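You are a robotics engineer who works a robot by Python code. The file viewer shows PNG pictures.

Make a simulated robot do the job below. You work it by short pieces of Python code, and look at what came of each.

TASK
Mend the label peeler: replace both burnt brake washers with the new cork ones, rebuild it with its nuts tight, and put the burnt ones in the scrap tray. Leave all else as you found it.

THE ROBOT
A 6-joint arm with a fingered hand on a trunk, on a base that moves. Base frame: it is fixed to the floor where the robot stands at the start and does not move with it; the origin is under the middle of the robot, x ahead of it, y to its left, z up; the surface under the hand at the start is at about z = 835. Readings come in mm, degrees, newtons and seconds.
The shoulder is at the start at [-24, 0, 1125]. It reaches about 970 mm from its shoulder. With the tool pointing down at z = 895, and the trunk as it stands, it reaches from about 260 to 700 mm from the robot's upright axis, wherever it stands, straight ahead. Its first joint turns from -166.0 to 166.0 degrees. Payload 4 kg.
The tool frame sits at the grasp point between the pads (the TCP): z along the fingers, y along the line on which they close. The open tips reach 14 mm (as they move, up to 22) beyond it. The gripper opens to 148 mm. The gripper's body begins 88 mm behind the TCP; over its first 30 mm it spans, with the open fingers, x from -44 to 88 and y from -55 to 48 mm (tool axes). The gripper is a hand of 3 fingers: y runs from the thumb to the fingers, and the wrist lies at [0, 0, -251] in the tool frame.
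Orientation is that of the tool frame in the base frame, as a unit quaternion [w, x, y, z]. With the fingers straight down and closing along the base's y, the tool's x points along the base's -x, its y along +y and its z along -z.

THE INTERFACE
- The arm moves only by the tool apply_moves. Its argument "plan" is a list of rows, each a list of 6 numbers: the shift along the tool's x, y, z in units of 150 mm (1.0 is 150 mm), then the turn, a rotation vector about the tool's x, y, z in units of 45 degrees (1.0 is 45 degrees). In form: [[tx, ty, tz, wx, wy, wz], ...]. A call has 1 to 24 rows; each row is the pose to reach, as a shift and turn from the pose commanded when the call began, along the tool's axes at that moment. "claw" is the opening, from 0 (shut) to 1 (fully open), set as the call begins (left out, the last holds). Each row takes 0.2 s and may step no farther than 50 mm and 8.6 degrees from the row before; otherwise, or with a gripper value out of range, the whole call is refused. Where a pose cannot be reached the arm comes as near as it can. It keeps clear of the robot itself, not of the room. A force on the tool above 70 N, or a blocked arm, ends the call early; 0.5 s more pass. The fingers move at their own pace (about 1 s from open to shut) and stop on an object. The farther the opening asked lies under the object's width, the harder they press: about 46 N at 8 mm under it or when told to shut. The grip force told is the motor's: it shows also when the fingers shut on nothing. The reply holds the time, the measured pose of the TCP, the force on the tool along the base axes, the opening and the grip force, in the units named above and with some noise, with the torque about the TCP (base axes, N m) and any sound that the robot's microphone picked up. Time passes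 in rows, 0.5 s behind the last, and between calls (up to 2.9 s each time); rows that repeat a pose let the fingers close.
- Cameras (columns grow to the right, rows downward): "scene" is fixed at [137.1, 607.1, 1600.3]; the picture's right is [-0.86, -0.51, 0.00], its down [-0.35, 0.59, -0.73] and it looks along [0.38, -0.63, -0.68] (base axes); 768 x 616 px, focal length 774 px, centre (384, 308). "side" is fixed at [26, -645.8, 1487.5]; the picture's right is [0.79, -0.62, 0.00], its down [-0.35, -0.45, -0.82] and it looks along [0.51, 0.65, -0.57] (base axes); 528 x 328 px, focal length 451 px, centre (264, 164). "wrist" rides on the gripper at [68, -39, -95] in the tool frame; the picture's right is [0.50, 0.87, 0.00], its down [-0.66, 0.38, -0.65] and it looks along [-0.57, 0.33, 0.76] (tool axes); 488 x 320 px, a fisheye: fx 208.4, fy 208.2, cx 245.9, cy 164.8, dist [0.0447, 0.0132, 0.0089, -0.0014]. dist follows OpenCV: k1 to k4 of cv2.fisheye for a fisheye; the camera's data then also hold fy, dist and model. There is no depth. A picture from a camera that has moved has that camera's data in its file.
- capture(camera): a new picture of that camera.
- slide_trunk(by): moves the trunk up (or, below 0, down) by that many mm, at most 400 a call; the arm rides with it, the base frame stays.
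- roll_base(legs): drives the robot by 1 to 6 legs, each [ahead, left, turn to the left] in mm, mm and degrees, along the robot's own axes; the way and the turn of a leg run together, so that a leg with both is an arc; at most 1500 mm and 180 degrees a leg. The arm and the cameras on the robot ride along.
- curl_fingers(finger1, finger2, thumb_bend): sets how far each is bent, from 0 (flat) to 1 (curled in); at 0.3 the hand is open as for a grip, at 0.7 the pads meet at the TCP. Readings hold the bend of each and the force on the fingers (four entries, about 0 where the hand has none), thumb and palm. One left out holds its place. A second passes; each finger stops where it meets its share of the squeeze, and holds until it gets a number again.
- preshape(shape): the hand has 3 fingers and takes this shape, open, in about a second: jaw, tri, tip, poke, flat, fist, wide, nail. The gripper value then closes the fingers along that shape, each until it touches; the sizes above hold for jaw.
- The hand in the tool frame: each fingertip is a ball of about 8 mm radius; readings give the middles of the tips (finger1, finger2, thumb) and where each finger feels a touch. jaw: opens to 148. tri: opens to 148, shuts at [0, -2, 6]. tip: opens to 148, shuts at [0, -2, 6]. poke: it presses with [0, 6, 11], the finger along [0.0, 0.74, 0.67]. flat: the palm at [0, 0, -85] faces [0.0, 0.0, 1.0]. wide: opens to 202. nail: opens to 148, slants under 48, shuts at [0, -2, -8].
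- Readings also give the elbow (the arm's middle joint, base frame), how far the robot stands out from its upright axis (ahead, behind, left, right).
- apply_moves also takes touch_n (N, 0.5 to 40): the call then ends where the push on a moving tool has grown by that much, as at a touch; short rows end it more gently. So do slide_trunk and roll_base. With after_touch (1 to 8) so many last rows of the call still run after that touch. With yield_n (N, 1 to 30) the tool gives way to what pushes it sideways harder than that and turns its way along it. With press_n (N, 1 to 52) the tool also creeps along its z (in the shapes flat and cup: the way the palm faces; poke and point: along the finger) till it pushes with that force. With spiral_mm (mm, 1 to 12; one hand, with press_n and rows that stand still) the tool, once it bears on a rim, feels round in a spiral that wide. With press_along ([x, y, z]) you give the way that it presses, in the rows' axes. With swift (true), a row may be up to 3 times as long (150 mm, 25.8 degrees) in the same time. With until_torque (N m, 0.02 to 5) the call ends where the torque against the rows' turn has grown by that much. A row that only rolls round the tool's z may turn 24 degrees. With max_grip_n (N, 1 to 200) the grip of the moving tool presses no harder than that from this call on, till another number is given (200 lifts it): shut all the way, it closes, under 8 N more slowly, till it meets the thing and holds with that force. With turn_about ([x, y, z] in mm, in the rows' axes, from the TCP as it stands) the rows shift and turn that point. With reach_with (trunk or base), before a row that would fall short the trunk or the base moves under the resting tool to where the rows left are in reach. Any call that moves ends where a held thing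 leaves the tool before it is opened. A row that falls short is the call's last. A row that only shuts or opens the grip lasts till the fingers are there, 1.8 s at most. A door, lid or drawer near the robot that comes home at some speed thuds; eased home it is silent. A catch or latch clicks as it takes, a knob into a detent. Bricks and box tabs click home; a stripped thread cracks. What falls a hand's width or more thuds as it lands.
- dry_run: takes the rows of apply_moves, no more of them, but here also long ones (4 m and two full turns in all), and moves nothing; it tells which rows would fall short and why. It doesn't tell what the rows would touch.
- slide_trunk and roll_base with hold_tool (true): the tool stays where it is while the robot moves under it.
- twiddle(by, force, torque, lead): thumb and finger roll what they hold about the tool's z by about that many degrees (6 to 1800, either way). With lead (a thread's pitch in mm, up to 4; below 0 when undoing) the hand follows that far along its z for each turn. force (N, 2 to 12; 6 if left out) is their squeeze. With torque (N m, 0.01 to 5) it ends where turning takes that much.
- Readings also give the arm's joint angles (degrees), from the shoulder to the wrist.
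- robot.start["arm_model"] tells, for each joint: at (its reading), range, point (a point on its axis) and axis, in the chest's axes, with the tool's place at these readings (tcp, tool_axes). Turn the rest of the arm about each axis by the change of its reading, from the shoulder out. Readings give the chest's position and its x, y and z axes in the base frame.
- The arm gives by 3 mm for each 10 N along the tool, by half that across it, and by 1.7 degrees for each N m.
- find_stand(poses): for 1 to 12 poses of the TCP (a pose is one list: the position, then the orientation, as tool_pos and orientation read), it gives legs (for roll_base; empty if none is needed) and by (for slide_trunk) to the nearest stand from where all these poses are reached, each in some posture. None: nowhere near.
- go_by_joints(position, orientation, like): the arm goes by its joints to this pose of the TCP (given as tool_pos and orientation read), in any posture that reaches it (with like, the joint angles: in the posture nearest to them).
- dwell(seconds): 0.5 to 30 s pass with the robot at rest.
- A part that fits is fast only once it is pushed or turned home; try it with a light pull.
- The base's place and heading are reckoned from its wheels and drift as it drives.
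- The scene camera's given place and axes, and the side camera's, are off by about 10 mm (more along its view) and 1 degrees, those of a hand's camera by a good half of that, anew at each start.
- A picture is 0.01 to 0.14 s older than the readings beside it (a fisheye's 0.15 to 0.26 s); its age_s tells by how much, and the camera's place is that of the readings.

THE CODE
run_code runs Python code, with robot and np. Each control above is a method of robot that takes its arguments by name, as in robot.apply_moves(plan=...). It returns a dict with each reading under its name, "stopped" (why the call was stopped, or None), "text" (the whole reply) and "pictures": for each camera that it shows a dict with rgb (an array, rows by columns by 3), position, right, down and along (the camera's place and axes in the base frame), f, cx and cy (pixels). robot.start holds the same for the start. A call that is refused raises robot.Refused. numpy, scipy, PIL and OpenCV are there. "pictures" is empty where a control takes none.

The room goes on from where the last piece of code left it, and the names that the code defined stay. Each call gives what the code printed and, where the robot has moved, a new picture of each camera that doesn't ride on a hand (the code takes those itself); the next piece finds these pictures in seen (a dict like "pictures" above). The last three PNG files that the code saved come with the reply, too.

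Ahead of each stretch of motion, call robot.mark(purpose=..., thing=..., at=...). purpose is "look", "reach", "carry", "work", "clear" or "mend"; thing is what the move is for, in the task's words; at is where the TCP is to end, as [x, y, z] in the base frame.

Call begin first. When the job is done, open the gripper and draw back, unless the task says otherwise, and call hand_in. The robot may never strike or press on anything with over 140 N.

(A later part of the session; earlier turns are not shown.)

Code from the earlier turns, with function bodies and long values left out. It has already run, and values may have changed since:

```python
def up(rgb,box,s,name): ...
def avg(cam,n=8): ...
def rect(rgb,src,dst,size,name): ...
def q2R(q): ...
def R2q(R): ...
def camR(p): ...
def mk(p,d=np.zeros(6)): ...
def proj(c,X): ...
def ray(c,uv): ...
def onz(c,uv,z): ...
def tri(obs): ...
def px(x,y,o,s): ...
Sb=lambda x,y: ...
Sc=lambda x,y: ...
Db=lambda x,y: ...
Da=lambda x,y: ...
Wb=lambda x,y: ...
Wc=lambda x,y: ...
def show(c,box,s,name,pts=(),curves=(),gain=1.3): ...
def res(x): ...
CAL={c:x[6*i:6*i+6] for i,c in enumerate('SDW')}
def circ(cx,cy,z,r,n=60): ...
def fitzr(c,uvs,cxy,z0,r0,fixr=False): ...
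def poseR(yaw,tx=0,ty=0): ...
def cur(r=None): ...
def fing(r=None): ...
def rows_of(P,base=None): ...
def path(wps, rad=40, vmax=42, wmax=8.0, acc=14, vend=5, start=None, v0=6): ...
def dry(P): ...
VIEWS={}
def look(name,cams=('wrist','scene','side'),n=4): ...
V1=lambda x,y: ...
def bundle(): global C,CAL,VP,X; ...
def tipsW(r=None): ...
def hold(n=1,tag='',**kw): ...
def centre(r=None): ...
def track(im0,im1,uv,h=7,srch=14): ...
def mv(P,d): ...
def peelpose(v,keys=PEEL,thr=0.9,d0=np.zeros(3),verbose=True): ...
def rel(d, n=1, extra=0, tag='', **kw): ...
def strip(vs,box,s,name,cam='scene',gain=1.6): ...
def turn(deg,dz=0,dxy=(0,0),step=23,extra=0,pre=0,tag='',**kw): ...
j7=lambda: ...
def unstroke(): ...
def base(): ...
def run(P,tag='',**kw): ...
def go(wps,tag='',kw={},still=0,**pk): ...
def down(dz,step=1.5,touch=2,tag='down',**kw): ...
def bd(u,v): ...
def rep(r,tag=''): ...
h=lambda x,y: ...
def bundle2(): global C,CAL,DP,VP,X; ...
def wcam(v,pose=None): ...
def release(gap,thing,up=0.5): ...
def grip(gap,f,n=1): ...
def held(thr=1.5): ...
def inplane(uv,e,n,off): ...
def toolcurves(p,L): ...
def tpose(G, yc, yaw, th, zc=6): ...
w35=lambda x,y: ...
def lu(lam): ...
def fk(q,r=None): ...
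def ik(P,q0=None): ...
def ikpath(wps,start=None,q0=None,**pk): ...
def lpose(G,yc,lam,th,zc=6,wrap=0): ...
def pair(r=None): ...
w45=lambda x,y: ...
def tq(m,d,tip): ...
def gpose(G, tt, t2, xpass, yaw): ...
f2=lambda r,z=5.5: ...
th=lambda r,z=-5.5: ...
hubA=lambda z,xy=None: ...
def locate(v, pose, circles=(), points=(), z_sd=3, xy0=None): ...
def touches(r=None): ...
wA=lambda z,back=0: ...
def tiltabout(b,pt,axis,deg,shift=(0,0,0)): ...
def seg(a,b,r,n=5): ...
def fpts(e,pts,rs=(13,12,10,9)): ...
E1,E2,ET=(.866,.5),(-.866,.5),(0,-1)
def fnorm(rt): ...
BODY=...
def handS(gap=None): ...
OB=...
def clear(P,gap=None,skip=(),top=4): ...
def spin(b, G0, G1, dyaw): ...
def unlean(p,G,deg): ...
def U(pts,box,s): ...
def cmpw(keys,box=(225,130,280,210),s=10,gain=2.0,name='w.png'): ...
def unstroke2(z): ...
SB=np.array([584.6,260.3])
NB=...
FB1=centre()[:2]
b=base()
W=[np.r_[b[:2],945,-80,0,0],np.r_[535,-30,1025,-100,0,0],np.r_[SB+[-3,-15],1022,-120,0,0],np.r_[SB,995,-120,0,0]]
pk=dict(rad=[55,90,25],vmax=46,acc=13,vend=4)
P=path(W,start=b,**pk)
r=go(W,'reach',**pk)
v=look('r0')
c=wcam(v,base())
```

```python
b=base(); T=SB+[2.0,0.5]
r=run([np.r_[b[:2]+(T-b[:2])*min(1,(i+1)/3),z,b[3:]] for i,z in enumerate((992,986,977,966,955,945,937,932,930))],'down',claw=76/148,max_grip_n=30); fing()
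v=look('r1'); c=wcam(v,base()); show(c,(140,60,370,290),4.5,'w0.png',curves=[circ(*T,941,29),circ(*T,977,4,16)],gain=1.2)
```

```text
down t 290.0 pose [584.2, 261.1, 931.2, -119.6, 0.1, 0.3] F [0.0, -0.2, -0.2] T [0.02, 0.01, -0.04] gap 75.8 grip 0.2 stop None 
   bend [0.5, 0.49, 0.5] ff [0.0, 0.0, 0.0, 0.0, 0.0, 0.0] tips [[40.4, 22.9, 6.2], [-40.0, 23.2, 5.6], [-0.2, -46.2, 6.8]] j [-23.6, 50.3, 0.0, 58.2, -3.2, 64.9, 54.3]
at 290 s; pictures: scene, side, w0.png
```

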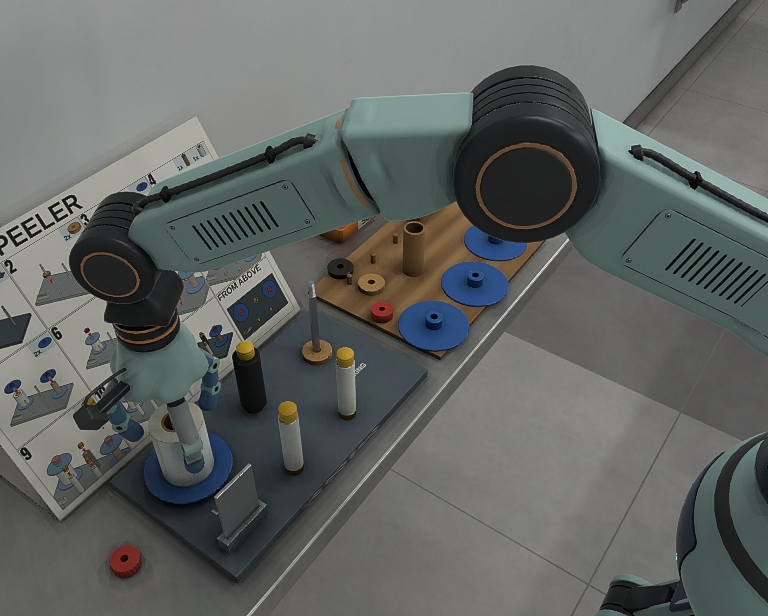

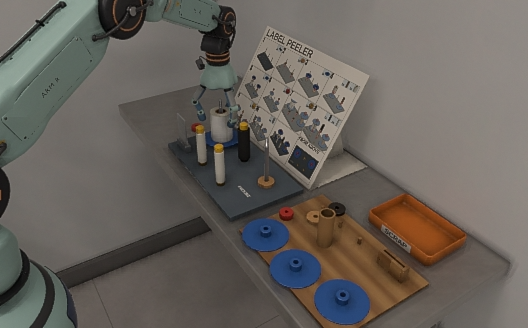

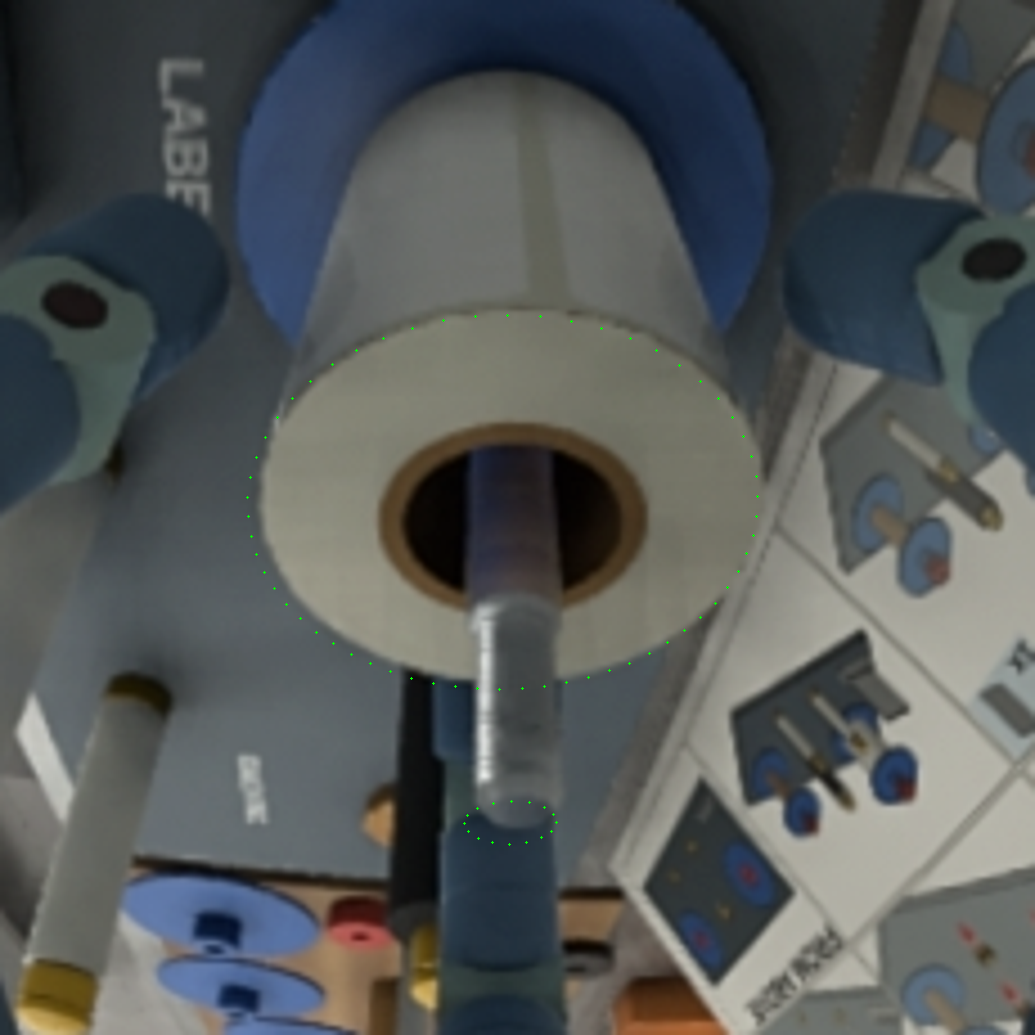

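```python
b=base(); r=run([b+[0.7,0,0,0,0,0]],'grip',claw=49/148,max_grip_n=11); fing(); touches(); print(centre())
v=look('r2'); c=wcam(v,base()); show(c,(140,60,370,290),4.5,'w0.png',curves=[circ(*base()[:2],941,29)],gain=1.2)
```

```text
grip t 291.1 pose [585.9, 260.4, 930.8, -119.6, 0.1, 0.3] F [0.2, 0.0, 0.0] T [0.0, 0.0, 0.02] gap 58.5 grip 11.3 stop None 
   bend [0.58, 0.58, 0.49] ff [8.5, 9.0, 0.1, 0.1, 7.2, 0.1] tips [[29.2, 16.1, -1.2], [-28.6, 16.4, -2.2], [0.2, -33.8, -1.8]] j [-23.5, 50.5, 0.0, 57.8, -3.2, 65.2, 54.2]
    f1 touch world [609.8 275.  932.7] rel tip [-4.5 -2.9  0.8]
    f2 touch world [584.7 232.2 932.4] rel tip [-1.3  4.8 -0.6]
    th touch world [560.9 276.2 932.2] rel tip [ 4.2 -1.  -0.6]
[585.64 260.79 932.54  33.37]
at 291 s; pictures: scene, side, w0.png
```

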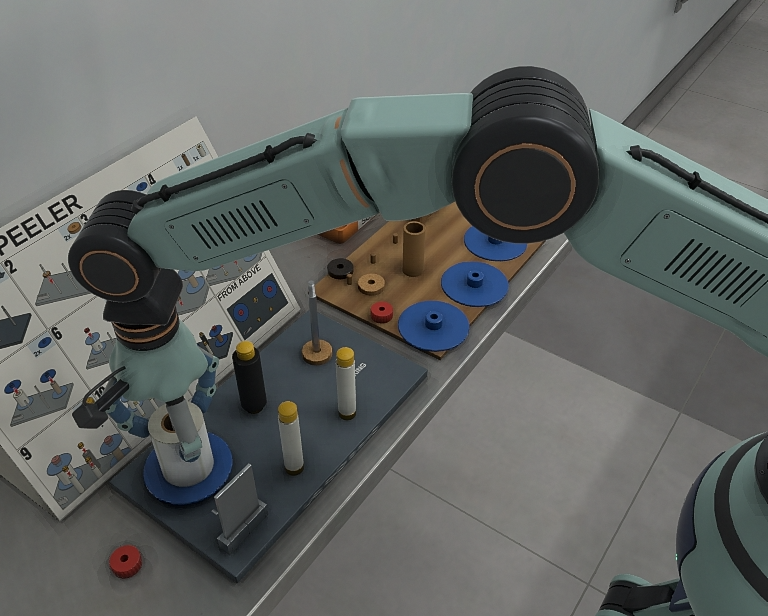

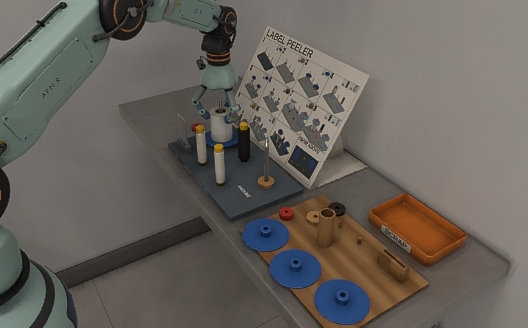

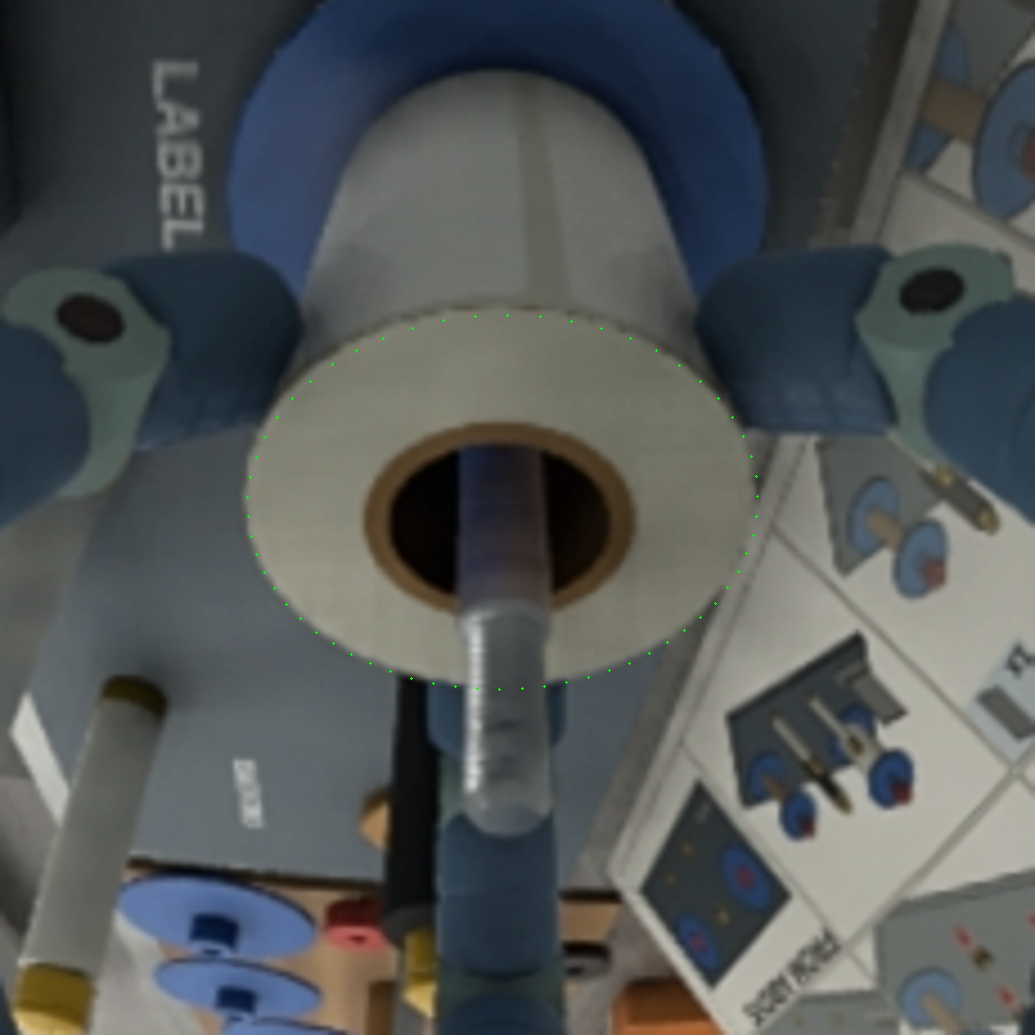

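```python
RB=np.array([537.,-283]); b=base(); robot.mark(purpose='carry',thing='label roll',at=[*[float(x) for x in RB],909.0])
r=run([b+[0,0,z,0,0,0] for z in (2.5,7,14,23,34,44,50)],'lift'); fing(); touches()
b=base(); W=[np.r_[b[:2],1082,b[3:]],np.r_[545,0,1080,b[3:]],np.r_[RB+[0,10],1030,b[3:]],np.r_[RB,960,b[3:]],np.r_[RB,918,b[3:]]]; pk=dict(rad=[25,80,45,20],vmax=40,acc=10,vend=6)
P=path(W,start=b,**pk); print(len(P),clear(P[1:],gap=58,top=4)); Q=ikpath(W,**pk); print(Q[:,-1].max(),Q.min(0).round(),Q.max(0).round()); print(P[:,:3].round().tolist())
```

```text
lift t 293.0 pose [585.6, 260.3, 979.3, -119.5, 0.1, 0.3] F [0.2, 0.2, -1.8] T [0.02, -0.03, 0.03] gap 56.9 grip 11.2 stop None 
   bend [0.59, 0.58, 0.49] ff [8.2, 8.4, 0.1, 0.0, 5.7, 0.0] tips [[29.4, 16.2, -3.1], [-28.6, 16.4, -2.2], [-0.9, -35.4, -2.2]] j [-23.7, 47.4, 0.0, 55.5, -3.1, 70.5, 54.1]
    f1 touch world [609.6 273.8 981.7] rel tip [-4.6 -4.1 -0.6]
    f2 touch world [584.6 232.7 980.8] rel tip [-1.2  5.4 -0.7]
    th touch world [560.5 275.3 981.2] rel tip [ 6.2 -1.7 -0.5]
23 [('spB', (30.3, 44)), ('blk0', (36.9, 14)), ('blk1', (41.9, 14)), ('blk3', (43.4, 29))]
2.4658675101818517e-10 [-24.  26.   0.  46.  -3.  57.   1.   0.] [27. 47.  0. 79.  4. 83. 55.  0.]
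[[587.0, 261.0, 991.0], [587.0, 261.0, 1010.0], [587.0, 261.0, 1040.0], [586.0, 255.0, 1076.0], [580.0, 218.0, 1082.0], [574.0, 180.0, 1081.0], [568.0, 142.0, 1081.0], [562.0, 103.0, 1081.0], [556.0, 65.0, 1080.0], [550.0, 27.0, 1079.0], [547.0, -12.0, 1075.0], [544.0, -50.0, 1070.0], [542.0, -88.0, 1064.0], [541.0, -126.0, 1057.0], [540.0, -164.0, 1050.0], [539.0, -202.0, 1043.0], [538.0, -240.0, 1035.0], [537.0, -270.0, 1015.0], [537.0, -279.0, 986.0], [537.0, -282.0, 961.0], [537.0, -283.0, 941.0], [537.0, -283.0, 927.0], [537.0, -283.0, 918.0]]
at 293 s; pictures: scene, side
```

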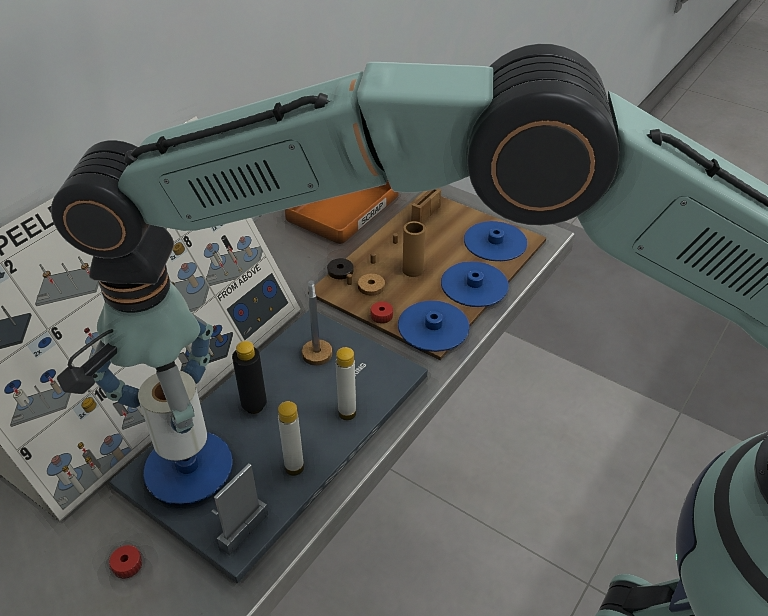

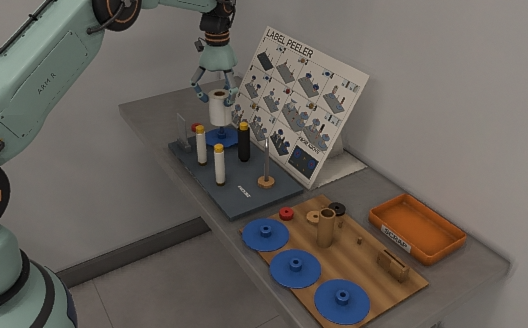

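```python
r=go(W,'carry',**pk); fing()
if not r['stopped']:
    r=down(14,step=1.8,touch=2.5); fing()
    v=look('r3'); show(wcam(v),(60,20,440,320),3,'w.png',gain=1.2)
```

```text
carry n=23 t 298.1 pose [537.6, -282.9, 919.6, -119.6, 0.1, 0.3] F [-0.4, 0.5, -1.8] T [0.02, -0.01, -0.05] gap 56.6 grip 10.4 stop None 
   bend [0.59, 0.59, 0.5] ff [8.4, 8.8, 0.0, 0.1, 5.3, 0.0] tips [[29.2, 17.1, -2.9], [-28.0, 16.3, -3.0], [-0.2, -34.7, -0.6]] j [27.1, 45.6, 0.0, 70.4, 3.9, 57.6, 0.6]
down t 299.8 pose [538.4, -283.8, 911.0, -119.6, 0.1, 0.3] F [0.8, -0.4, -0.8] T [0.03, 0.01, 0.01] gap 56.5 grip 10.7 stop stopped in row 6: the force on the tool changed by as much as was asked; the commanded pose now lies on the row's line, as far along as the tool got {'stopped in row 6': "the force on the tool changed by as much as was asked; the commanded pose now lies on the row's line, as far along as the tool got"}
   bend [0.59, 0.59, 0.5] ff [8.5, 8.8, 0.1, 0.1, 5.2, 0.0] tips [[29.2, 17.1, -2.9], [-28.0, 16.3, -3.0], [-0.2, -34.7, -0.6]] j [27.1, 46.2, 0.0, 70.5, 4.0, 56.9, 0.4]
at 300 s; pictures: scene, side, w.png
```

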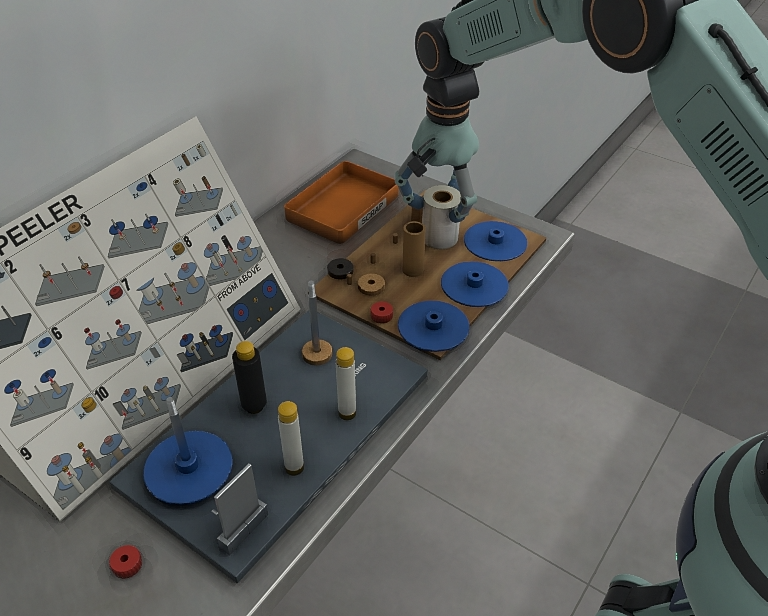

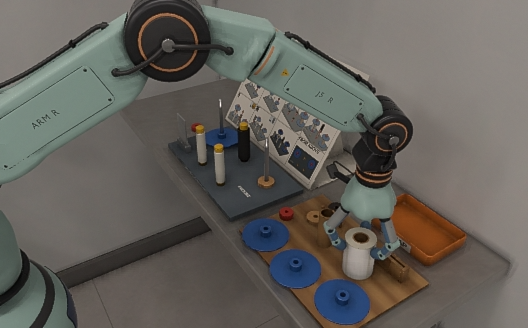

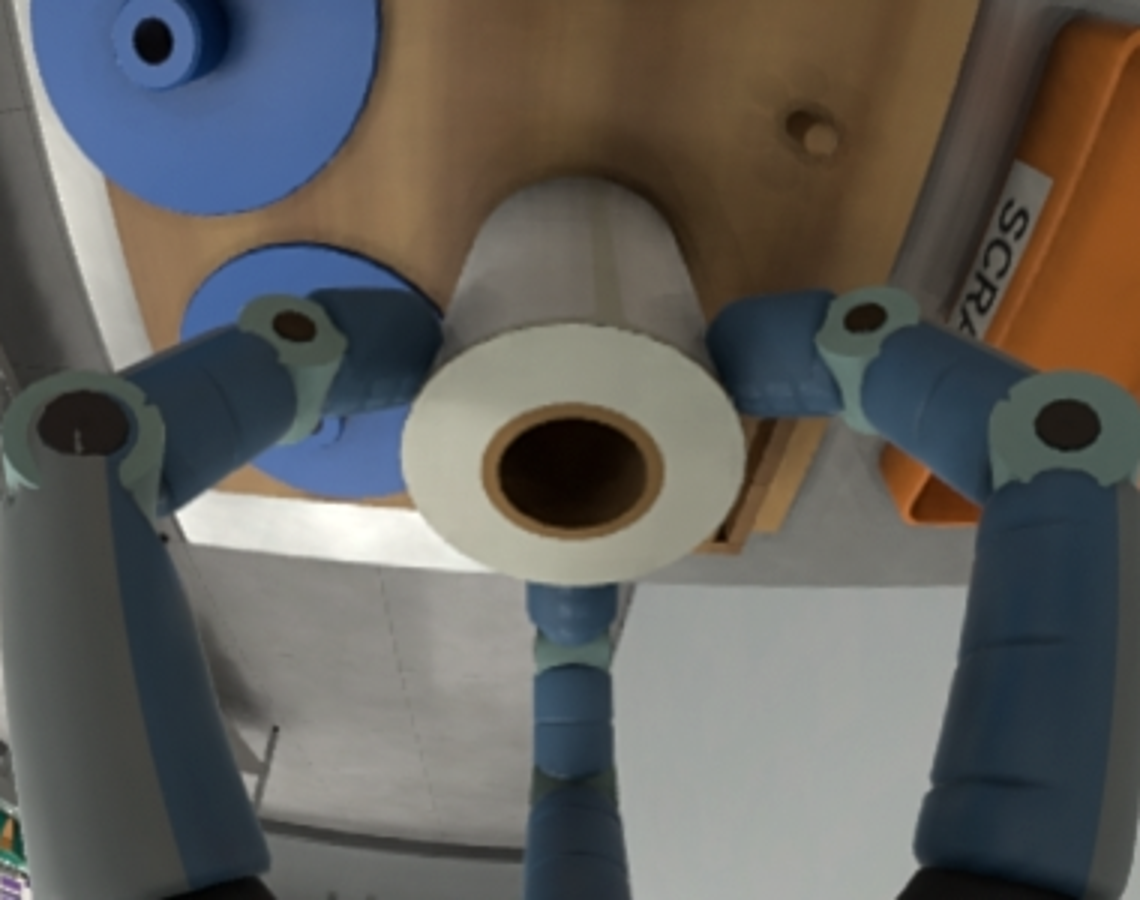

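```python
def g3(G,theta,lam,Ct):
    tx,ty=-theta*np.sin(np.radians(lam)),theta*np.cos(np.radians(lam)); yaw=lam-270
    return np.r_[np.array(G,float)-poseR(yaw,tx,ty)@np.array(Ct,float),yaw,tx,ty]
_handS=handS
def handS(gap=None):
    if isinstance(gap,tuple):
        rf,rt=gap
        o=fpts(E1,fnorm(rf))+fpts(E2,fnorm(rf))+fpts(ET,[(35,-95),(np.interp(rt,[7,25],[51.5,62]),-40),(rt+20,-14.5),(rt,np.interp(rt,[7,25],[-3.8,-6.5]))])
        return np.array(o+BODY)
    if isinstance(gap,str):
        rt=float(gap); pts=[(35,-95),(np.interp(rt,[17,31],[57,67]),-42),(rt+20.5,-13),(rt,-9)]
        return np.array(sum([fpts(e,pts) for e in (E1,E2,ET)],[])+BODY)
    return _handS(gap)
OB.pop('reelB'); OB['roll']=(*RB,29,921); OB['hubB']=(*SB,12,878)
CH=[0,6.9,4.1]
for lam in (100,105,110,115,120,125,130):
    p=g3([*SB,875],27,lam,CH); q,e=ik(p,[-30,60,0,50,-20,60,100]); p2=p+[0,0,135,0,0,0]; q2,e2=ik(p2,q)
    print(lam,p.round(1),q.round(),round(e,1),q2.round(),round(e2,1),clear(p,gap=(28,9),skip=('flB','hubB')+tuple('plate%d'%i for i in range(12)),top=3))
```

```text
100 [ 583.2  268.2  875.5 -170.   -26.6   -4.7] [-33.  66.   0.  41. -29.  80. 122.] 0.0 [-34.  58.   0.  35. -29.  92. 116.] 0.0 [('spB', (3.9, 44)), ('nutB', (34.3, 34)), ('peel0', (35.8, 19))]
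105 [ 582.5  268.   875.5 -165.   -26.1   -7. ] [-33.  64.   0.  46. -31.  75. 119.] 0.0 [-34.  55.   0.  42. -30.  87. 113.] 0.0 [('spB', (3.9, 44)), ('peel5', (33.2, 61)), ('nutB', (35.6, 34))]
110 [ 581.9  267.8  875.5 -160.   -25.4   -9.2] [-33.  61.   0.  52. -32.  71. 117.] 0.0 [-34.  52.   0.  48. -31.  83. 111.] 0.0 [('spB', (3.9, 44)), ('peel5', (28.1, 61)), ('peel4', (30.4, 61))]
115 [ 581.2  267.6  875.5 -155.   -24.5  -11.4] [-34.  59.   0.  56. -34.  67. 114.] 0.0 [-34.  49.   0.  53. -32.  79. 108.] 0.0 [('spB', (3.9, 44)), ('peel5', (23.6, 61)), ('peel4', (25.2, 61))]
120 [ 580.6  267.2  875.5 -150.   -23.4  -13.5] [-34.  57.   0.  60. -35.  63. 112.] 0.0 [-35.  47.   0.  57. -33.  75. 105.] 0.0 [('spB', (3.9, 44)), ('peel5', (19.9, 61)), ('peel4', (20.6, 61))]
125 [ 580.   266.9  875.5 -145.   -22.1  -15.5] [-34.  55.   0.  64. -37.  59. 109.] 0.0 [-35.  45.   0.  61. -33.  71. 102.] 0.0 [('spB', (3.9, 44)), ('peel4', (16.8, 61)), ('peel5', (17.0, 63))]
130 [ 579.5  266.4  875.5 -140.   -20.7  -17.4] [-34.  53.   0.  68. -39.  55. 107.] 0.0 [-35.  43.   0.  65. -34.  67.  98.] 0.0 [('spB', (3.9, 44)), ('peel5', (12.6, 63)), ('peel4', (14.1, 61))]
at 300 s; pictures: none, as the robot has not moved
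```

```python
RB=centre()[:2]; print('roll at',RB); OB['roll']=(*RB,29,921); SB=np.array([585.3,260.5]); OB['spB']=(*SB,5,978)
r=release(74,'label roll',up=-0.6)
LAM=110; hubB=lambda z,back=0,th=27: g3([*(SB+back*lu(LAM)),z],th,LAM,CH)
b=base(); robot.mark(purpose='reach',thing='lower flange',at=[float(x) for x in hubB(875)[:3]])
W=[np.r_[b[:2],1010,b[3:]],np.r_[555,30,1040,-140,-10,-4],hubB(1030,-8),hubB(1003,2)]; pk=dict(rad=[55,90,22],vmax=46,acc=13,vend=4)
P=path(W,start=b,**pk); print(len(P),clear(P[1:],gap=74,top=4)); Q=ikpath(W,**pk); print(Q[:,-1].max(),Q.min(0).round(),Q.max(0).round())
r=go(W,'reach',kw=dict(max_grip_n=30),**pk)
r=rep(robot.curl_fingers(finger1=0.585,finger2=0.585,thumb_bend=0.635),'curl'); fing()
v=look('g0'); c=wcam(v,base()); show(c,(120,20,400,260),4,'w.png',curves=[circ(*SB,977,4,16),circ(*SB,878,12,30),circ(*SB,864,50,90)],gain=1.3)
```

```text
roll at [ 537.91 -282.54]
open t 301.0 pose [538.9, -282.2, 910.6, -119.6, 0.1, 0.3] F [0.5, -0.2, 0.0] T [0.02, 0.02, -0.02] gap 72.7 grip 0.1 stop None 
18 [('roll', (17.3, 44)), ('spB', (24.1, 44)), ('spA', (47.1, 44)), ('r3', (51.4, 44))]
7.732978701824322e-10 [-34.  27.   0.  47. -31.  58.   1.   0.] [ 27.  52.   0.  84.   4.  83. 111.   0.]
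reach n=18 t 305.0 pose [583.2, 271.0, 1004.3, -160.1, -25.2, -9.1] F [0.6, -0.1, 0.5] T [0.0, -0.01, 0.0] gap 73.5 grip 0.0 stop None 
curl t 305.9 pose [583.1, 270.6, 1004.5, -160.1, -25.2, -9.1] F [-0.3, 0.5, 0.0] T [0.02, 0.0, -0.02] gap 30.4 grip 0.1 stop None {'mean force': [0.25, 0.07, -0.04]}
   bend [0.58, 0.58, 0.62] ff [0.1, 0.0, 0.0, 0.1, 0.0, 0.0] tips [[25.3, 14.9, 5.5], [-26.1, 15.0, 6.0], [0.1, -21.3, 6.0]] j [-34.4, 52.4, 0.0, 47.5, -30.4, 82.4, 111.0]
at 306 s; pictures: scene, side, w.png
```

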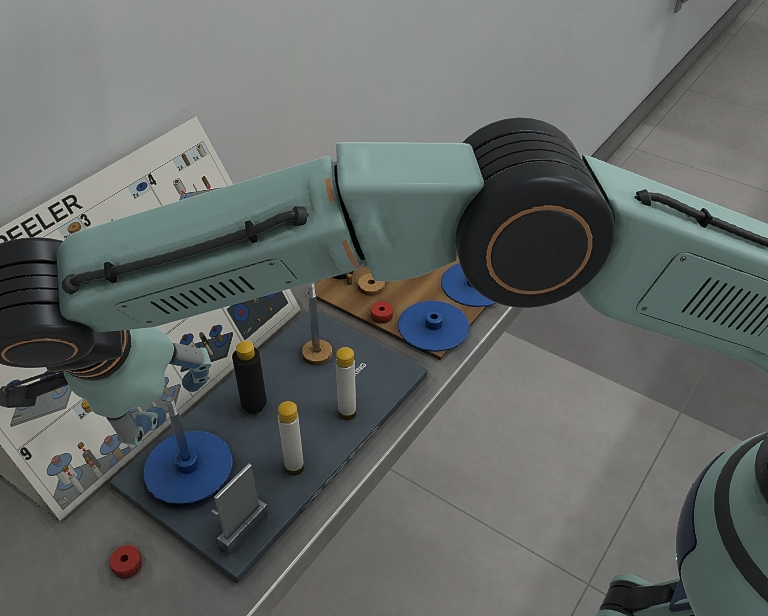

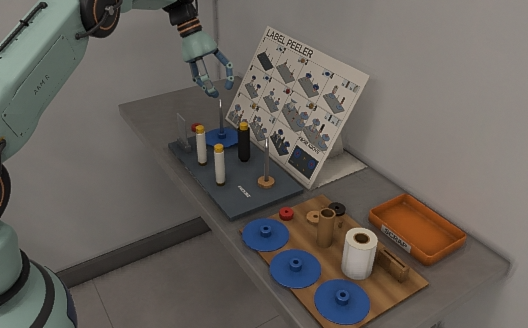

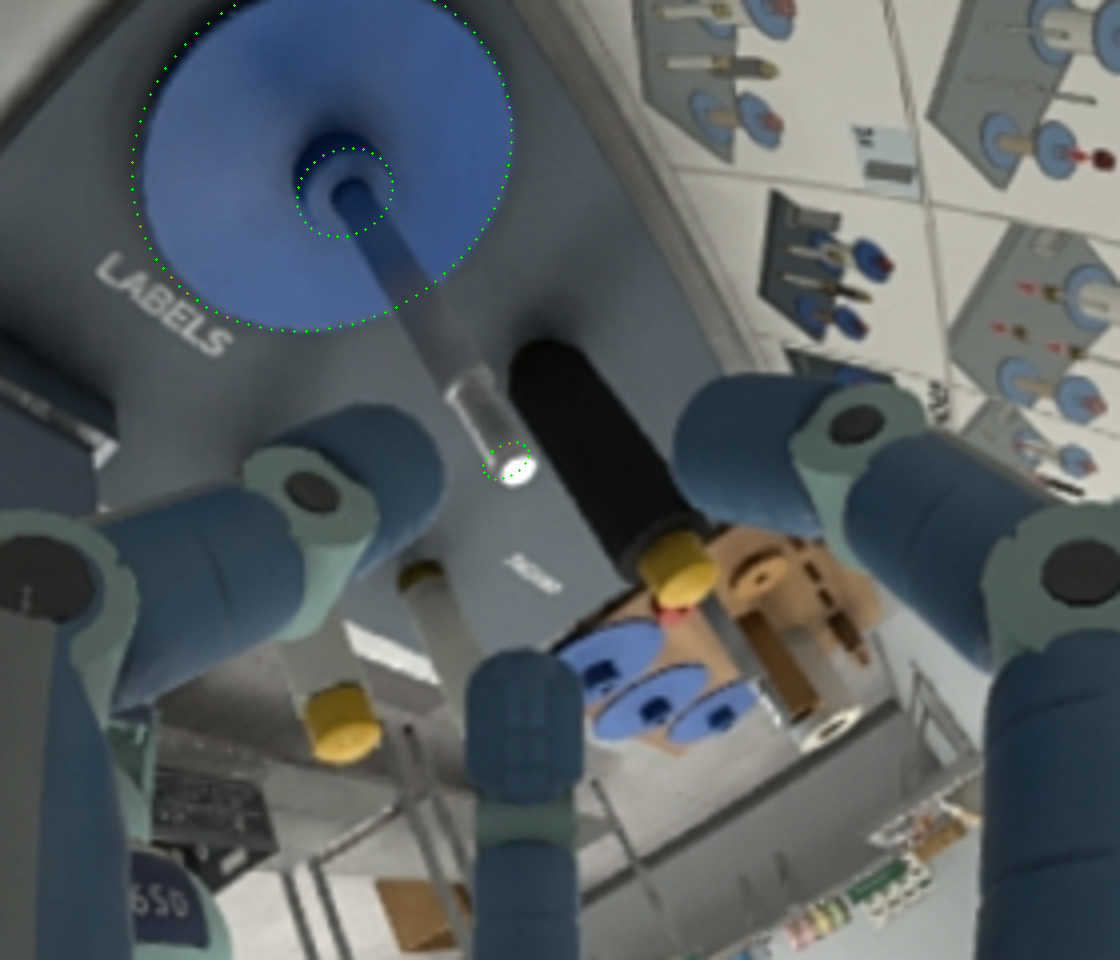

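```python
e1=np.array([.866,.5,0]); n1=np.array([.5,-.866,0])
print('f1 folded knuckle',inplane((825/2.5,380/2.5),e1,n1,8),'mid',inplane((1053/2.5,403/2.5),e1,n1,8))
PL=tuple('plate%d'%i for i in range(12))
lean=lambda p:(round(float(np.degrees(np.arctan2(-p[4],p[5])))%360,1),round(float(np.hypot(p[4],p[5])),1))
print('A hub',hubA(872).round(1),lean(hubA(872)),'A washer',lean(VIEWS and cur(VIEWS['a7']['r'])))
for yaw in (-85,-80,-75,-70,-65):
    p=gpose([*SB,874],th(19),f2(21.4),54.5,yaw); q,e=ik(p,[-30,60,0,50,-20,60,20]); q2,e2=ik(p+[0,0,135,0,0,0],q)
    pw=gpose([*SB,859.5],th(27,-7),f2(31.5,7),55,yaw); q3,e3=ik(pw,q)
    print(yaw,lean(p),q.round(),round(e,1),q2.round(),round(e2,1),clear(p,skip=('flB','hubB','spB')+PL,top=3),'| washer',lean(pw),q3.round(),round(e3,1),clear(pw,skip=('flB','hubB','spB')+PL,top=3))
```

```text
f1 folded knuckle [ 39.9 -23.3] mid [ 66.6 -45.1]
A hub [ 558.8   22.4  867.8 -260.    27.2    6.8] (284.1, 28.1) A washer (278.6, 26.9)
-85 (99.1, 28.1) [-33.  70.   0.  34. -30.  83.  35.] 0.0 [-34.  62.   0.  28. -30.  95.  29.] 0.0 [('peel2', (20.4, 34)), ('peel3', (20.8, 34)), ('peel1', (22.6, 34))] | washer (97.0, 26.0) [-32.  73.   0.  30. -28.  83.  34.] 0.0 [('hold3', (21.7, 34)), ('hold2', (21.8, 34)), ('peel3', (22.0, 34))]
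-80 (104.1, 28.1) [-33.  67.   0.  41. -31.  78.  33.] 0.0 [-34.  58.   0.  37. -30.  90.  27.] 0.0 [('peel2', (19.0, 34)), ('peel1', (19.8, 34)), ('peel3', (20.9, 34))] | washer (102.0, 26.0) [-33.  69.   0.  38. -29.  78.  32.] 0.0 [('hold2', (20.1, 34)), ('peel2', (20.4, 34)), ('peel3', (21.3, 34))]
-75 (109.1, 28.1) [-34.  64.   0.  47. -33.  73.  31.] 0.0 [-34.  54.   0.  44. -31.  85.  25.] 0.0 [('peel1', (18.3, 34)), ('peel2', (19.0, 34)), ('peel0', (20.3, 34))] | washer (107.0, 26.0) [-33.  66.   0.  44. -30.  73.  30.] 0.0 [('hold2', (19.3, 34)), ('peel2', (19.5, 34)), ('peel1', (19.7, 34))]
-70 (114.1, 28.1) [-34.  61.   0.  52. -34.  69.  29.] 0.0 [-35.  52.   0.  49. -32.  80.  22.] 0.0 [('peel1', (18.2, 34)), ('peel0', (18.6, 34)), ('peel2', (20.4, 34))] | washer (112.0, 26.0) [-33.  64.   0.  50. -32.  69.  27.] 0.0 [('peel1', (18.7, 34)), ('hold1', (19.1, 34)), ('hold2', (19.6, 34))]
-65 (119.1, 28.1) [-34.  59.   0.  57. -36.  65.  27.] 0.0 [-35.  49.   0.  54. -33.  76.  20.] 0.0 [('peel5', (11.1, 45)), ('peel0', (18.3, 34)), ('peel1', (19.4, 34))] | washer (117.0, 26.0) [-33.  61.   0.  55. -33.  65.  25.] 0.0 [('peel5', (14.8, 45)), ('nutB', (17.6, 4)), ('hold1', (18.7, 34))]
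at 306 s; pictures: none, as the robot has not moved
```

```python
_h2=handS
def handS(gap=None):
    if gap is None: return np.array(fpts(E1,[(35,-95),(66,-45),(40,-23),(18.6,-32)])+fpts(E2,fnorm(33))+fpts(ET,[(35,-95),(63,-42),(47,-13),(28,-7)])+BODY)
    return _h2(gap)
YB=-77
hubB=lambda z,xy=None,yaw=None: gpose([*(SB if xy is None else xy),z],th(19),f2(21.4),54.5,YB if yaw is None else yaw)
robot.mark(purpose='reach',thing='lower flange',at=[float(x) for x in hubB(874)[:3]])
b=base(); W=[hubB(1008)]; pk=dict(wmax=16,vmax=30,acc=12)
r=go(W,'turn',kw=dict(swift=True),**pk)
r=rep(robot.preshape(shape='poke'),'poke'); fing()
r=rep(robot.curl_fingers(finger2=0.6,thumb_bend=0.555),'curl'); fing(); pair()
v=look('g1'); c=wcam(v,base()); show(c,(120,20,400,260),4,'w.png',curves=[circ(*SB,977,4,16),circ(*SB,878,12,30),circ(*SB,864,50,90)],gain=1.3)
```

```text
turn n=8 t 308.0 pose [586.6, 269.5, 1003.2, -77.3, -26.9, -8.0] F [0.6, 0.2, 0.1] T [0.03, -0.04, 0.02] gap 29.8 grip 0.1 stop None 
poke t 309.6 pose [586.7, 269.7, 1003.2, -77.3, -26.8, -8.1] F [0.8, 0.0, 0.2] T [-0.01, -0.01, 0.03] gap 0.1 grip 0.0 stop None 
   bend [0.78, 0.78, 0.93] ff [0.1, 0.0, 0.0, 0.1, 0.0, 0.1] tips [[15.0, 8.4, -30.1], [-15.8, 9.3, -31.9], [-0.7, 4.9, 4.5]] j [-34.3, 55.6, 0.0, 41.4, -30.9, 86.7, 26.3]
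curl t 310.9 pose [586.7, 269.6, 1003.2, -77.3, -26.8, -8.1] F [-0.1, 0.3, 0.2] T [-0.02, -0.02, 0.03] gap 50.8 grip 0.0 stop None {'mean force': [0.25, 0.03, -0.01]}
   bend [0.78, 0.76, 0.35] ff [0.1, 0.0, 0.1, 0.0, 0.1, 0.0] tips [[16.8, 9.3, -31.9], [-8.1, 5.2, -13.9], [-0.6, -39.8, 8.0]] j [-34.3, 55.6, 0.0, 41.4, -30.9, 86.7, 26.3]
   pair: r2 9.6 rt 39.8 span 50.6 yc 12.4 side -12.8 z -13.9 8.0 mid [ 570.3  263.2 1007.3] dz 24.4 ff [0.1, 0.0, 0.1, 0.0, 0.1, 0.0] touch None
at 311 s; pictures: scene, side, w.png
```

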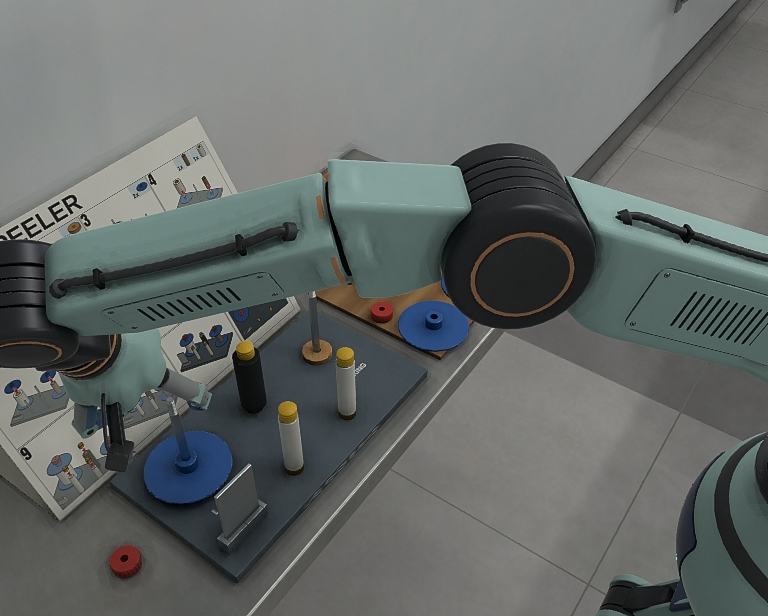

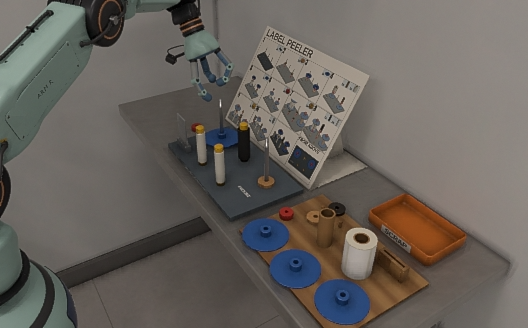

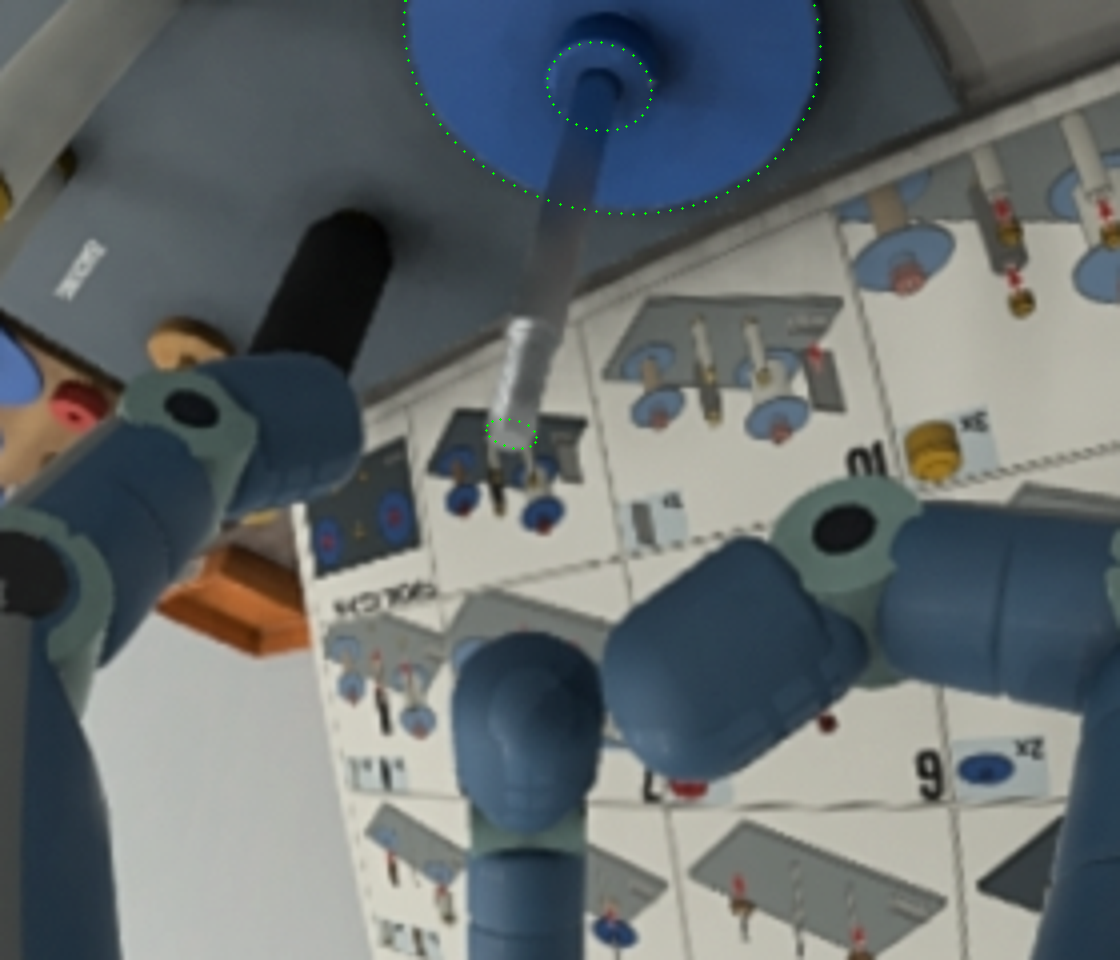

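```python
r=rep(robot.curl_fingers(finger2=0.6,thumb_bend=0.555),'curl'); fing(); pair()
v=look('g2'); c=wcam(v,base()); show(c,(120,20,400,260),4,'w.png',curves=[circ(*SB,977,4,16),circ(*SB,878,12,30)],gain=1.3)
```

```text
curl t 312.1 pose [586.7, 269.7, 1003.2, -77.3, -26.8, -8.1] F [-0.1, 0.7, -0.4] T [-0.02, 0.02, 0.01] gap 34.8 grip 0.0 stop None {'mean force': [-0.06, 0.32, -0.06]}
   bend [0.78, 0.6, 0.41] ff [0.1, 0.0, 0.0, 0.0, 0.1, 0.0] tips [[16.8, 9.3, -31.9], [-22.5, 12.9, 6.8], [0.9, -27.2, -2.4]] j [-34.3, 55.6, 0.0, 41.4, -30.9, 86.7, 26.3]
   pair: r2 25.9 rt 27.2 span 47.3 yc 12.9 side -0.8 z 6.8 -2.4 mid [ 582.1  257.8 1006.1] dz 4.2 ff [0.1, 0.0, 0.0, 0.0, 0.1, 0.0] touch None
at 312 s; pictures: scene, side, w.png
```

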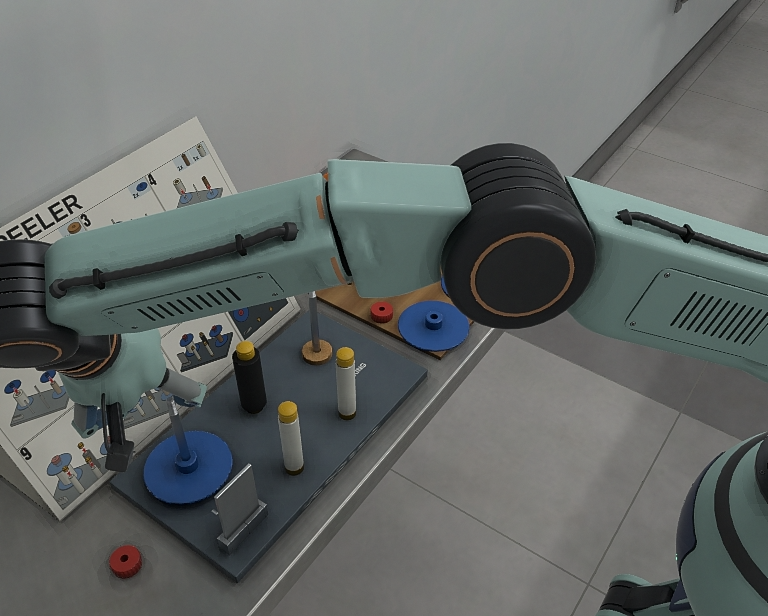

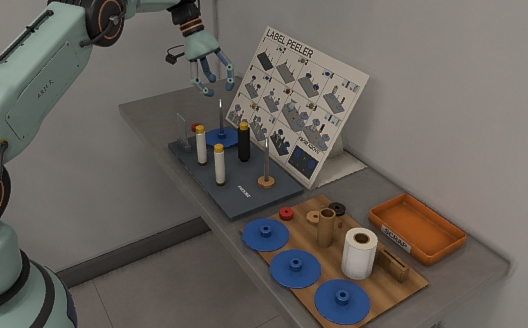

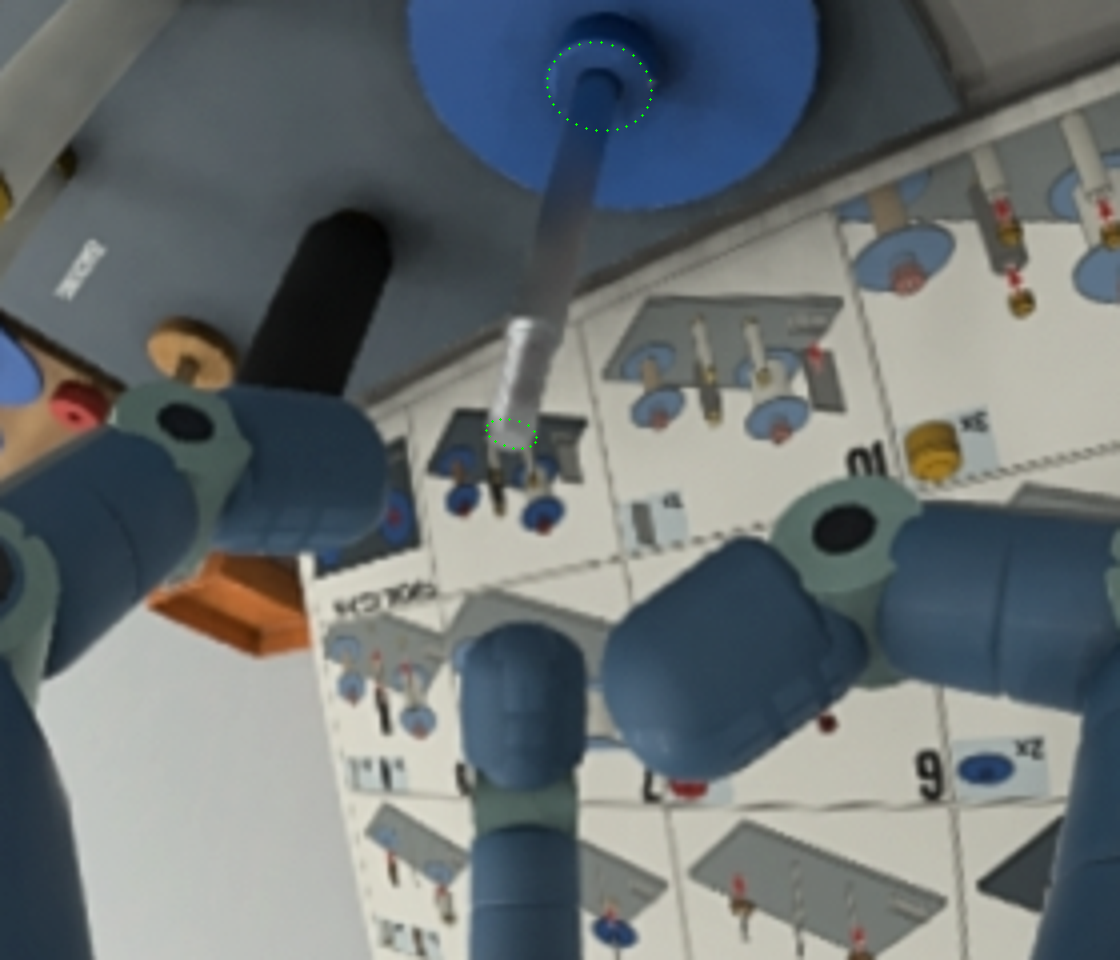

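```python
r=go([hubB(891)],'down',vmax=26,acc=8,vend=4,kw=dict(max_grip_n=14)); fing(); pair()
v=look('g3'); c=wcam(v,base()); show(c,(150,70,370,270),5,'w.png',curves=[circ(*SB,878,12,30),circ(*SB,864,12,30),circ(*SB,864,50,90)],gain=1.6)
```

```text
down n=8 t 314.2 pose [588.0, 269.9, 886.4, -77.3, -26.8, -8.1] F [0.5, 0.4, -0.3] T [0.0, 0.02, -0.01] gap 30.2 grip 0.2 stop None 
   bend [0.78, 0.6, 0.56] ff [0.1, 0.1, 0.1, 0.1, 0.0, 0.0] tips [[16.8, 9.3, -31.9], [-22.5, 12.9, 6.8], [-0.4, -23.9, -6.0]] j [-33.7, 63.5, 0.0, 45.1, -31.9, 76.5, 31.9]
   pair: r2 25.9 rt 23.9 span 44.8 yc 12.7 side 1.0 z 6.8 -6.0 mid [584.8 258.6 891.2] dz 0.3 ff [0.1, 0.1, 0.1, 0.1, 0.0, 0.0] touch None
at 314 s; pictures: scene, side, w.png
```

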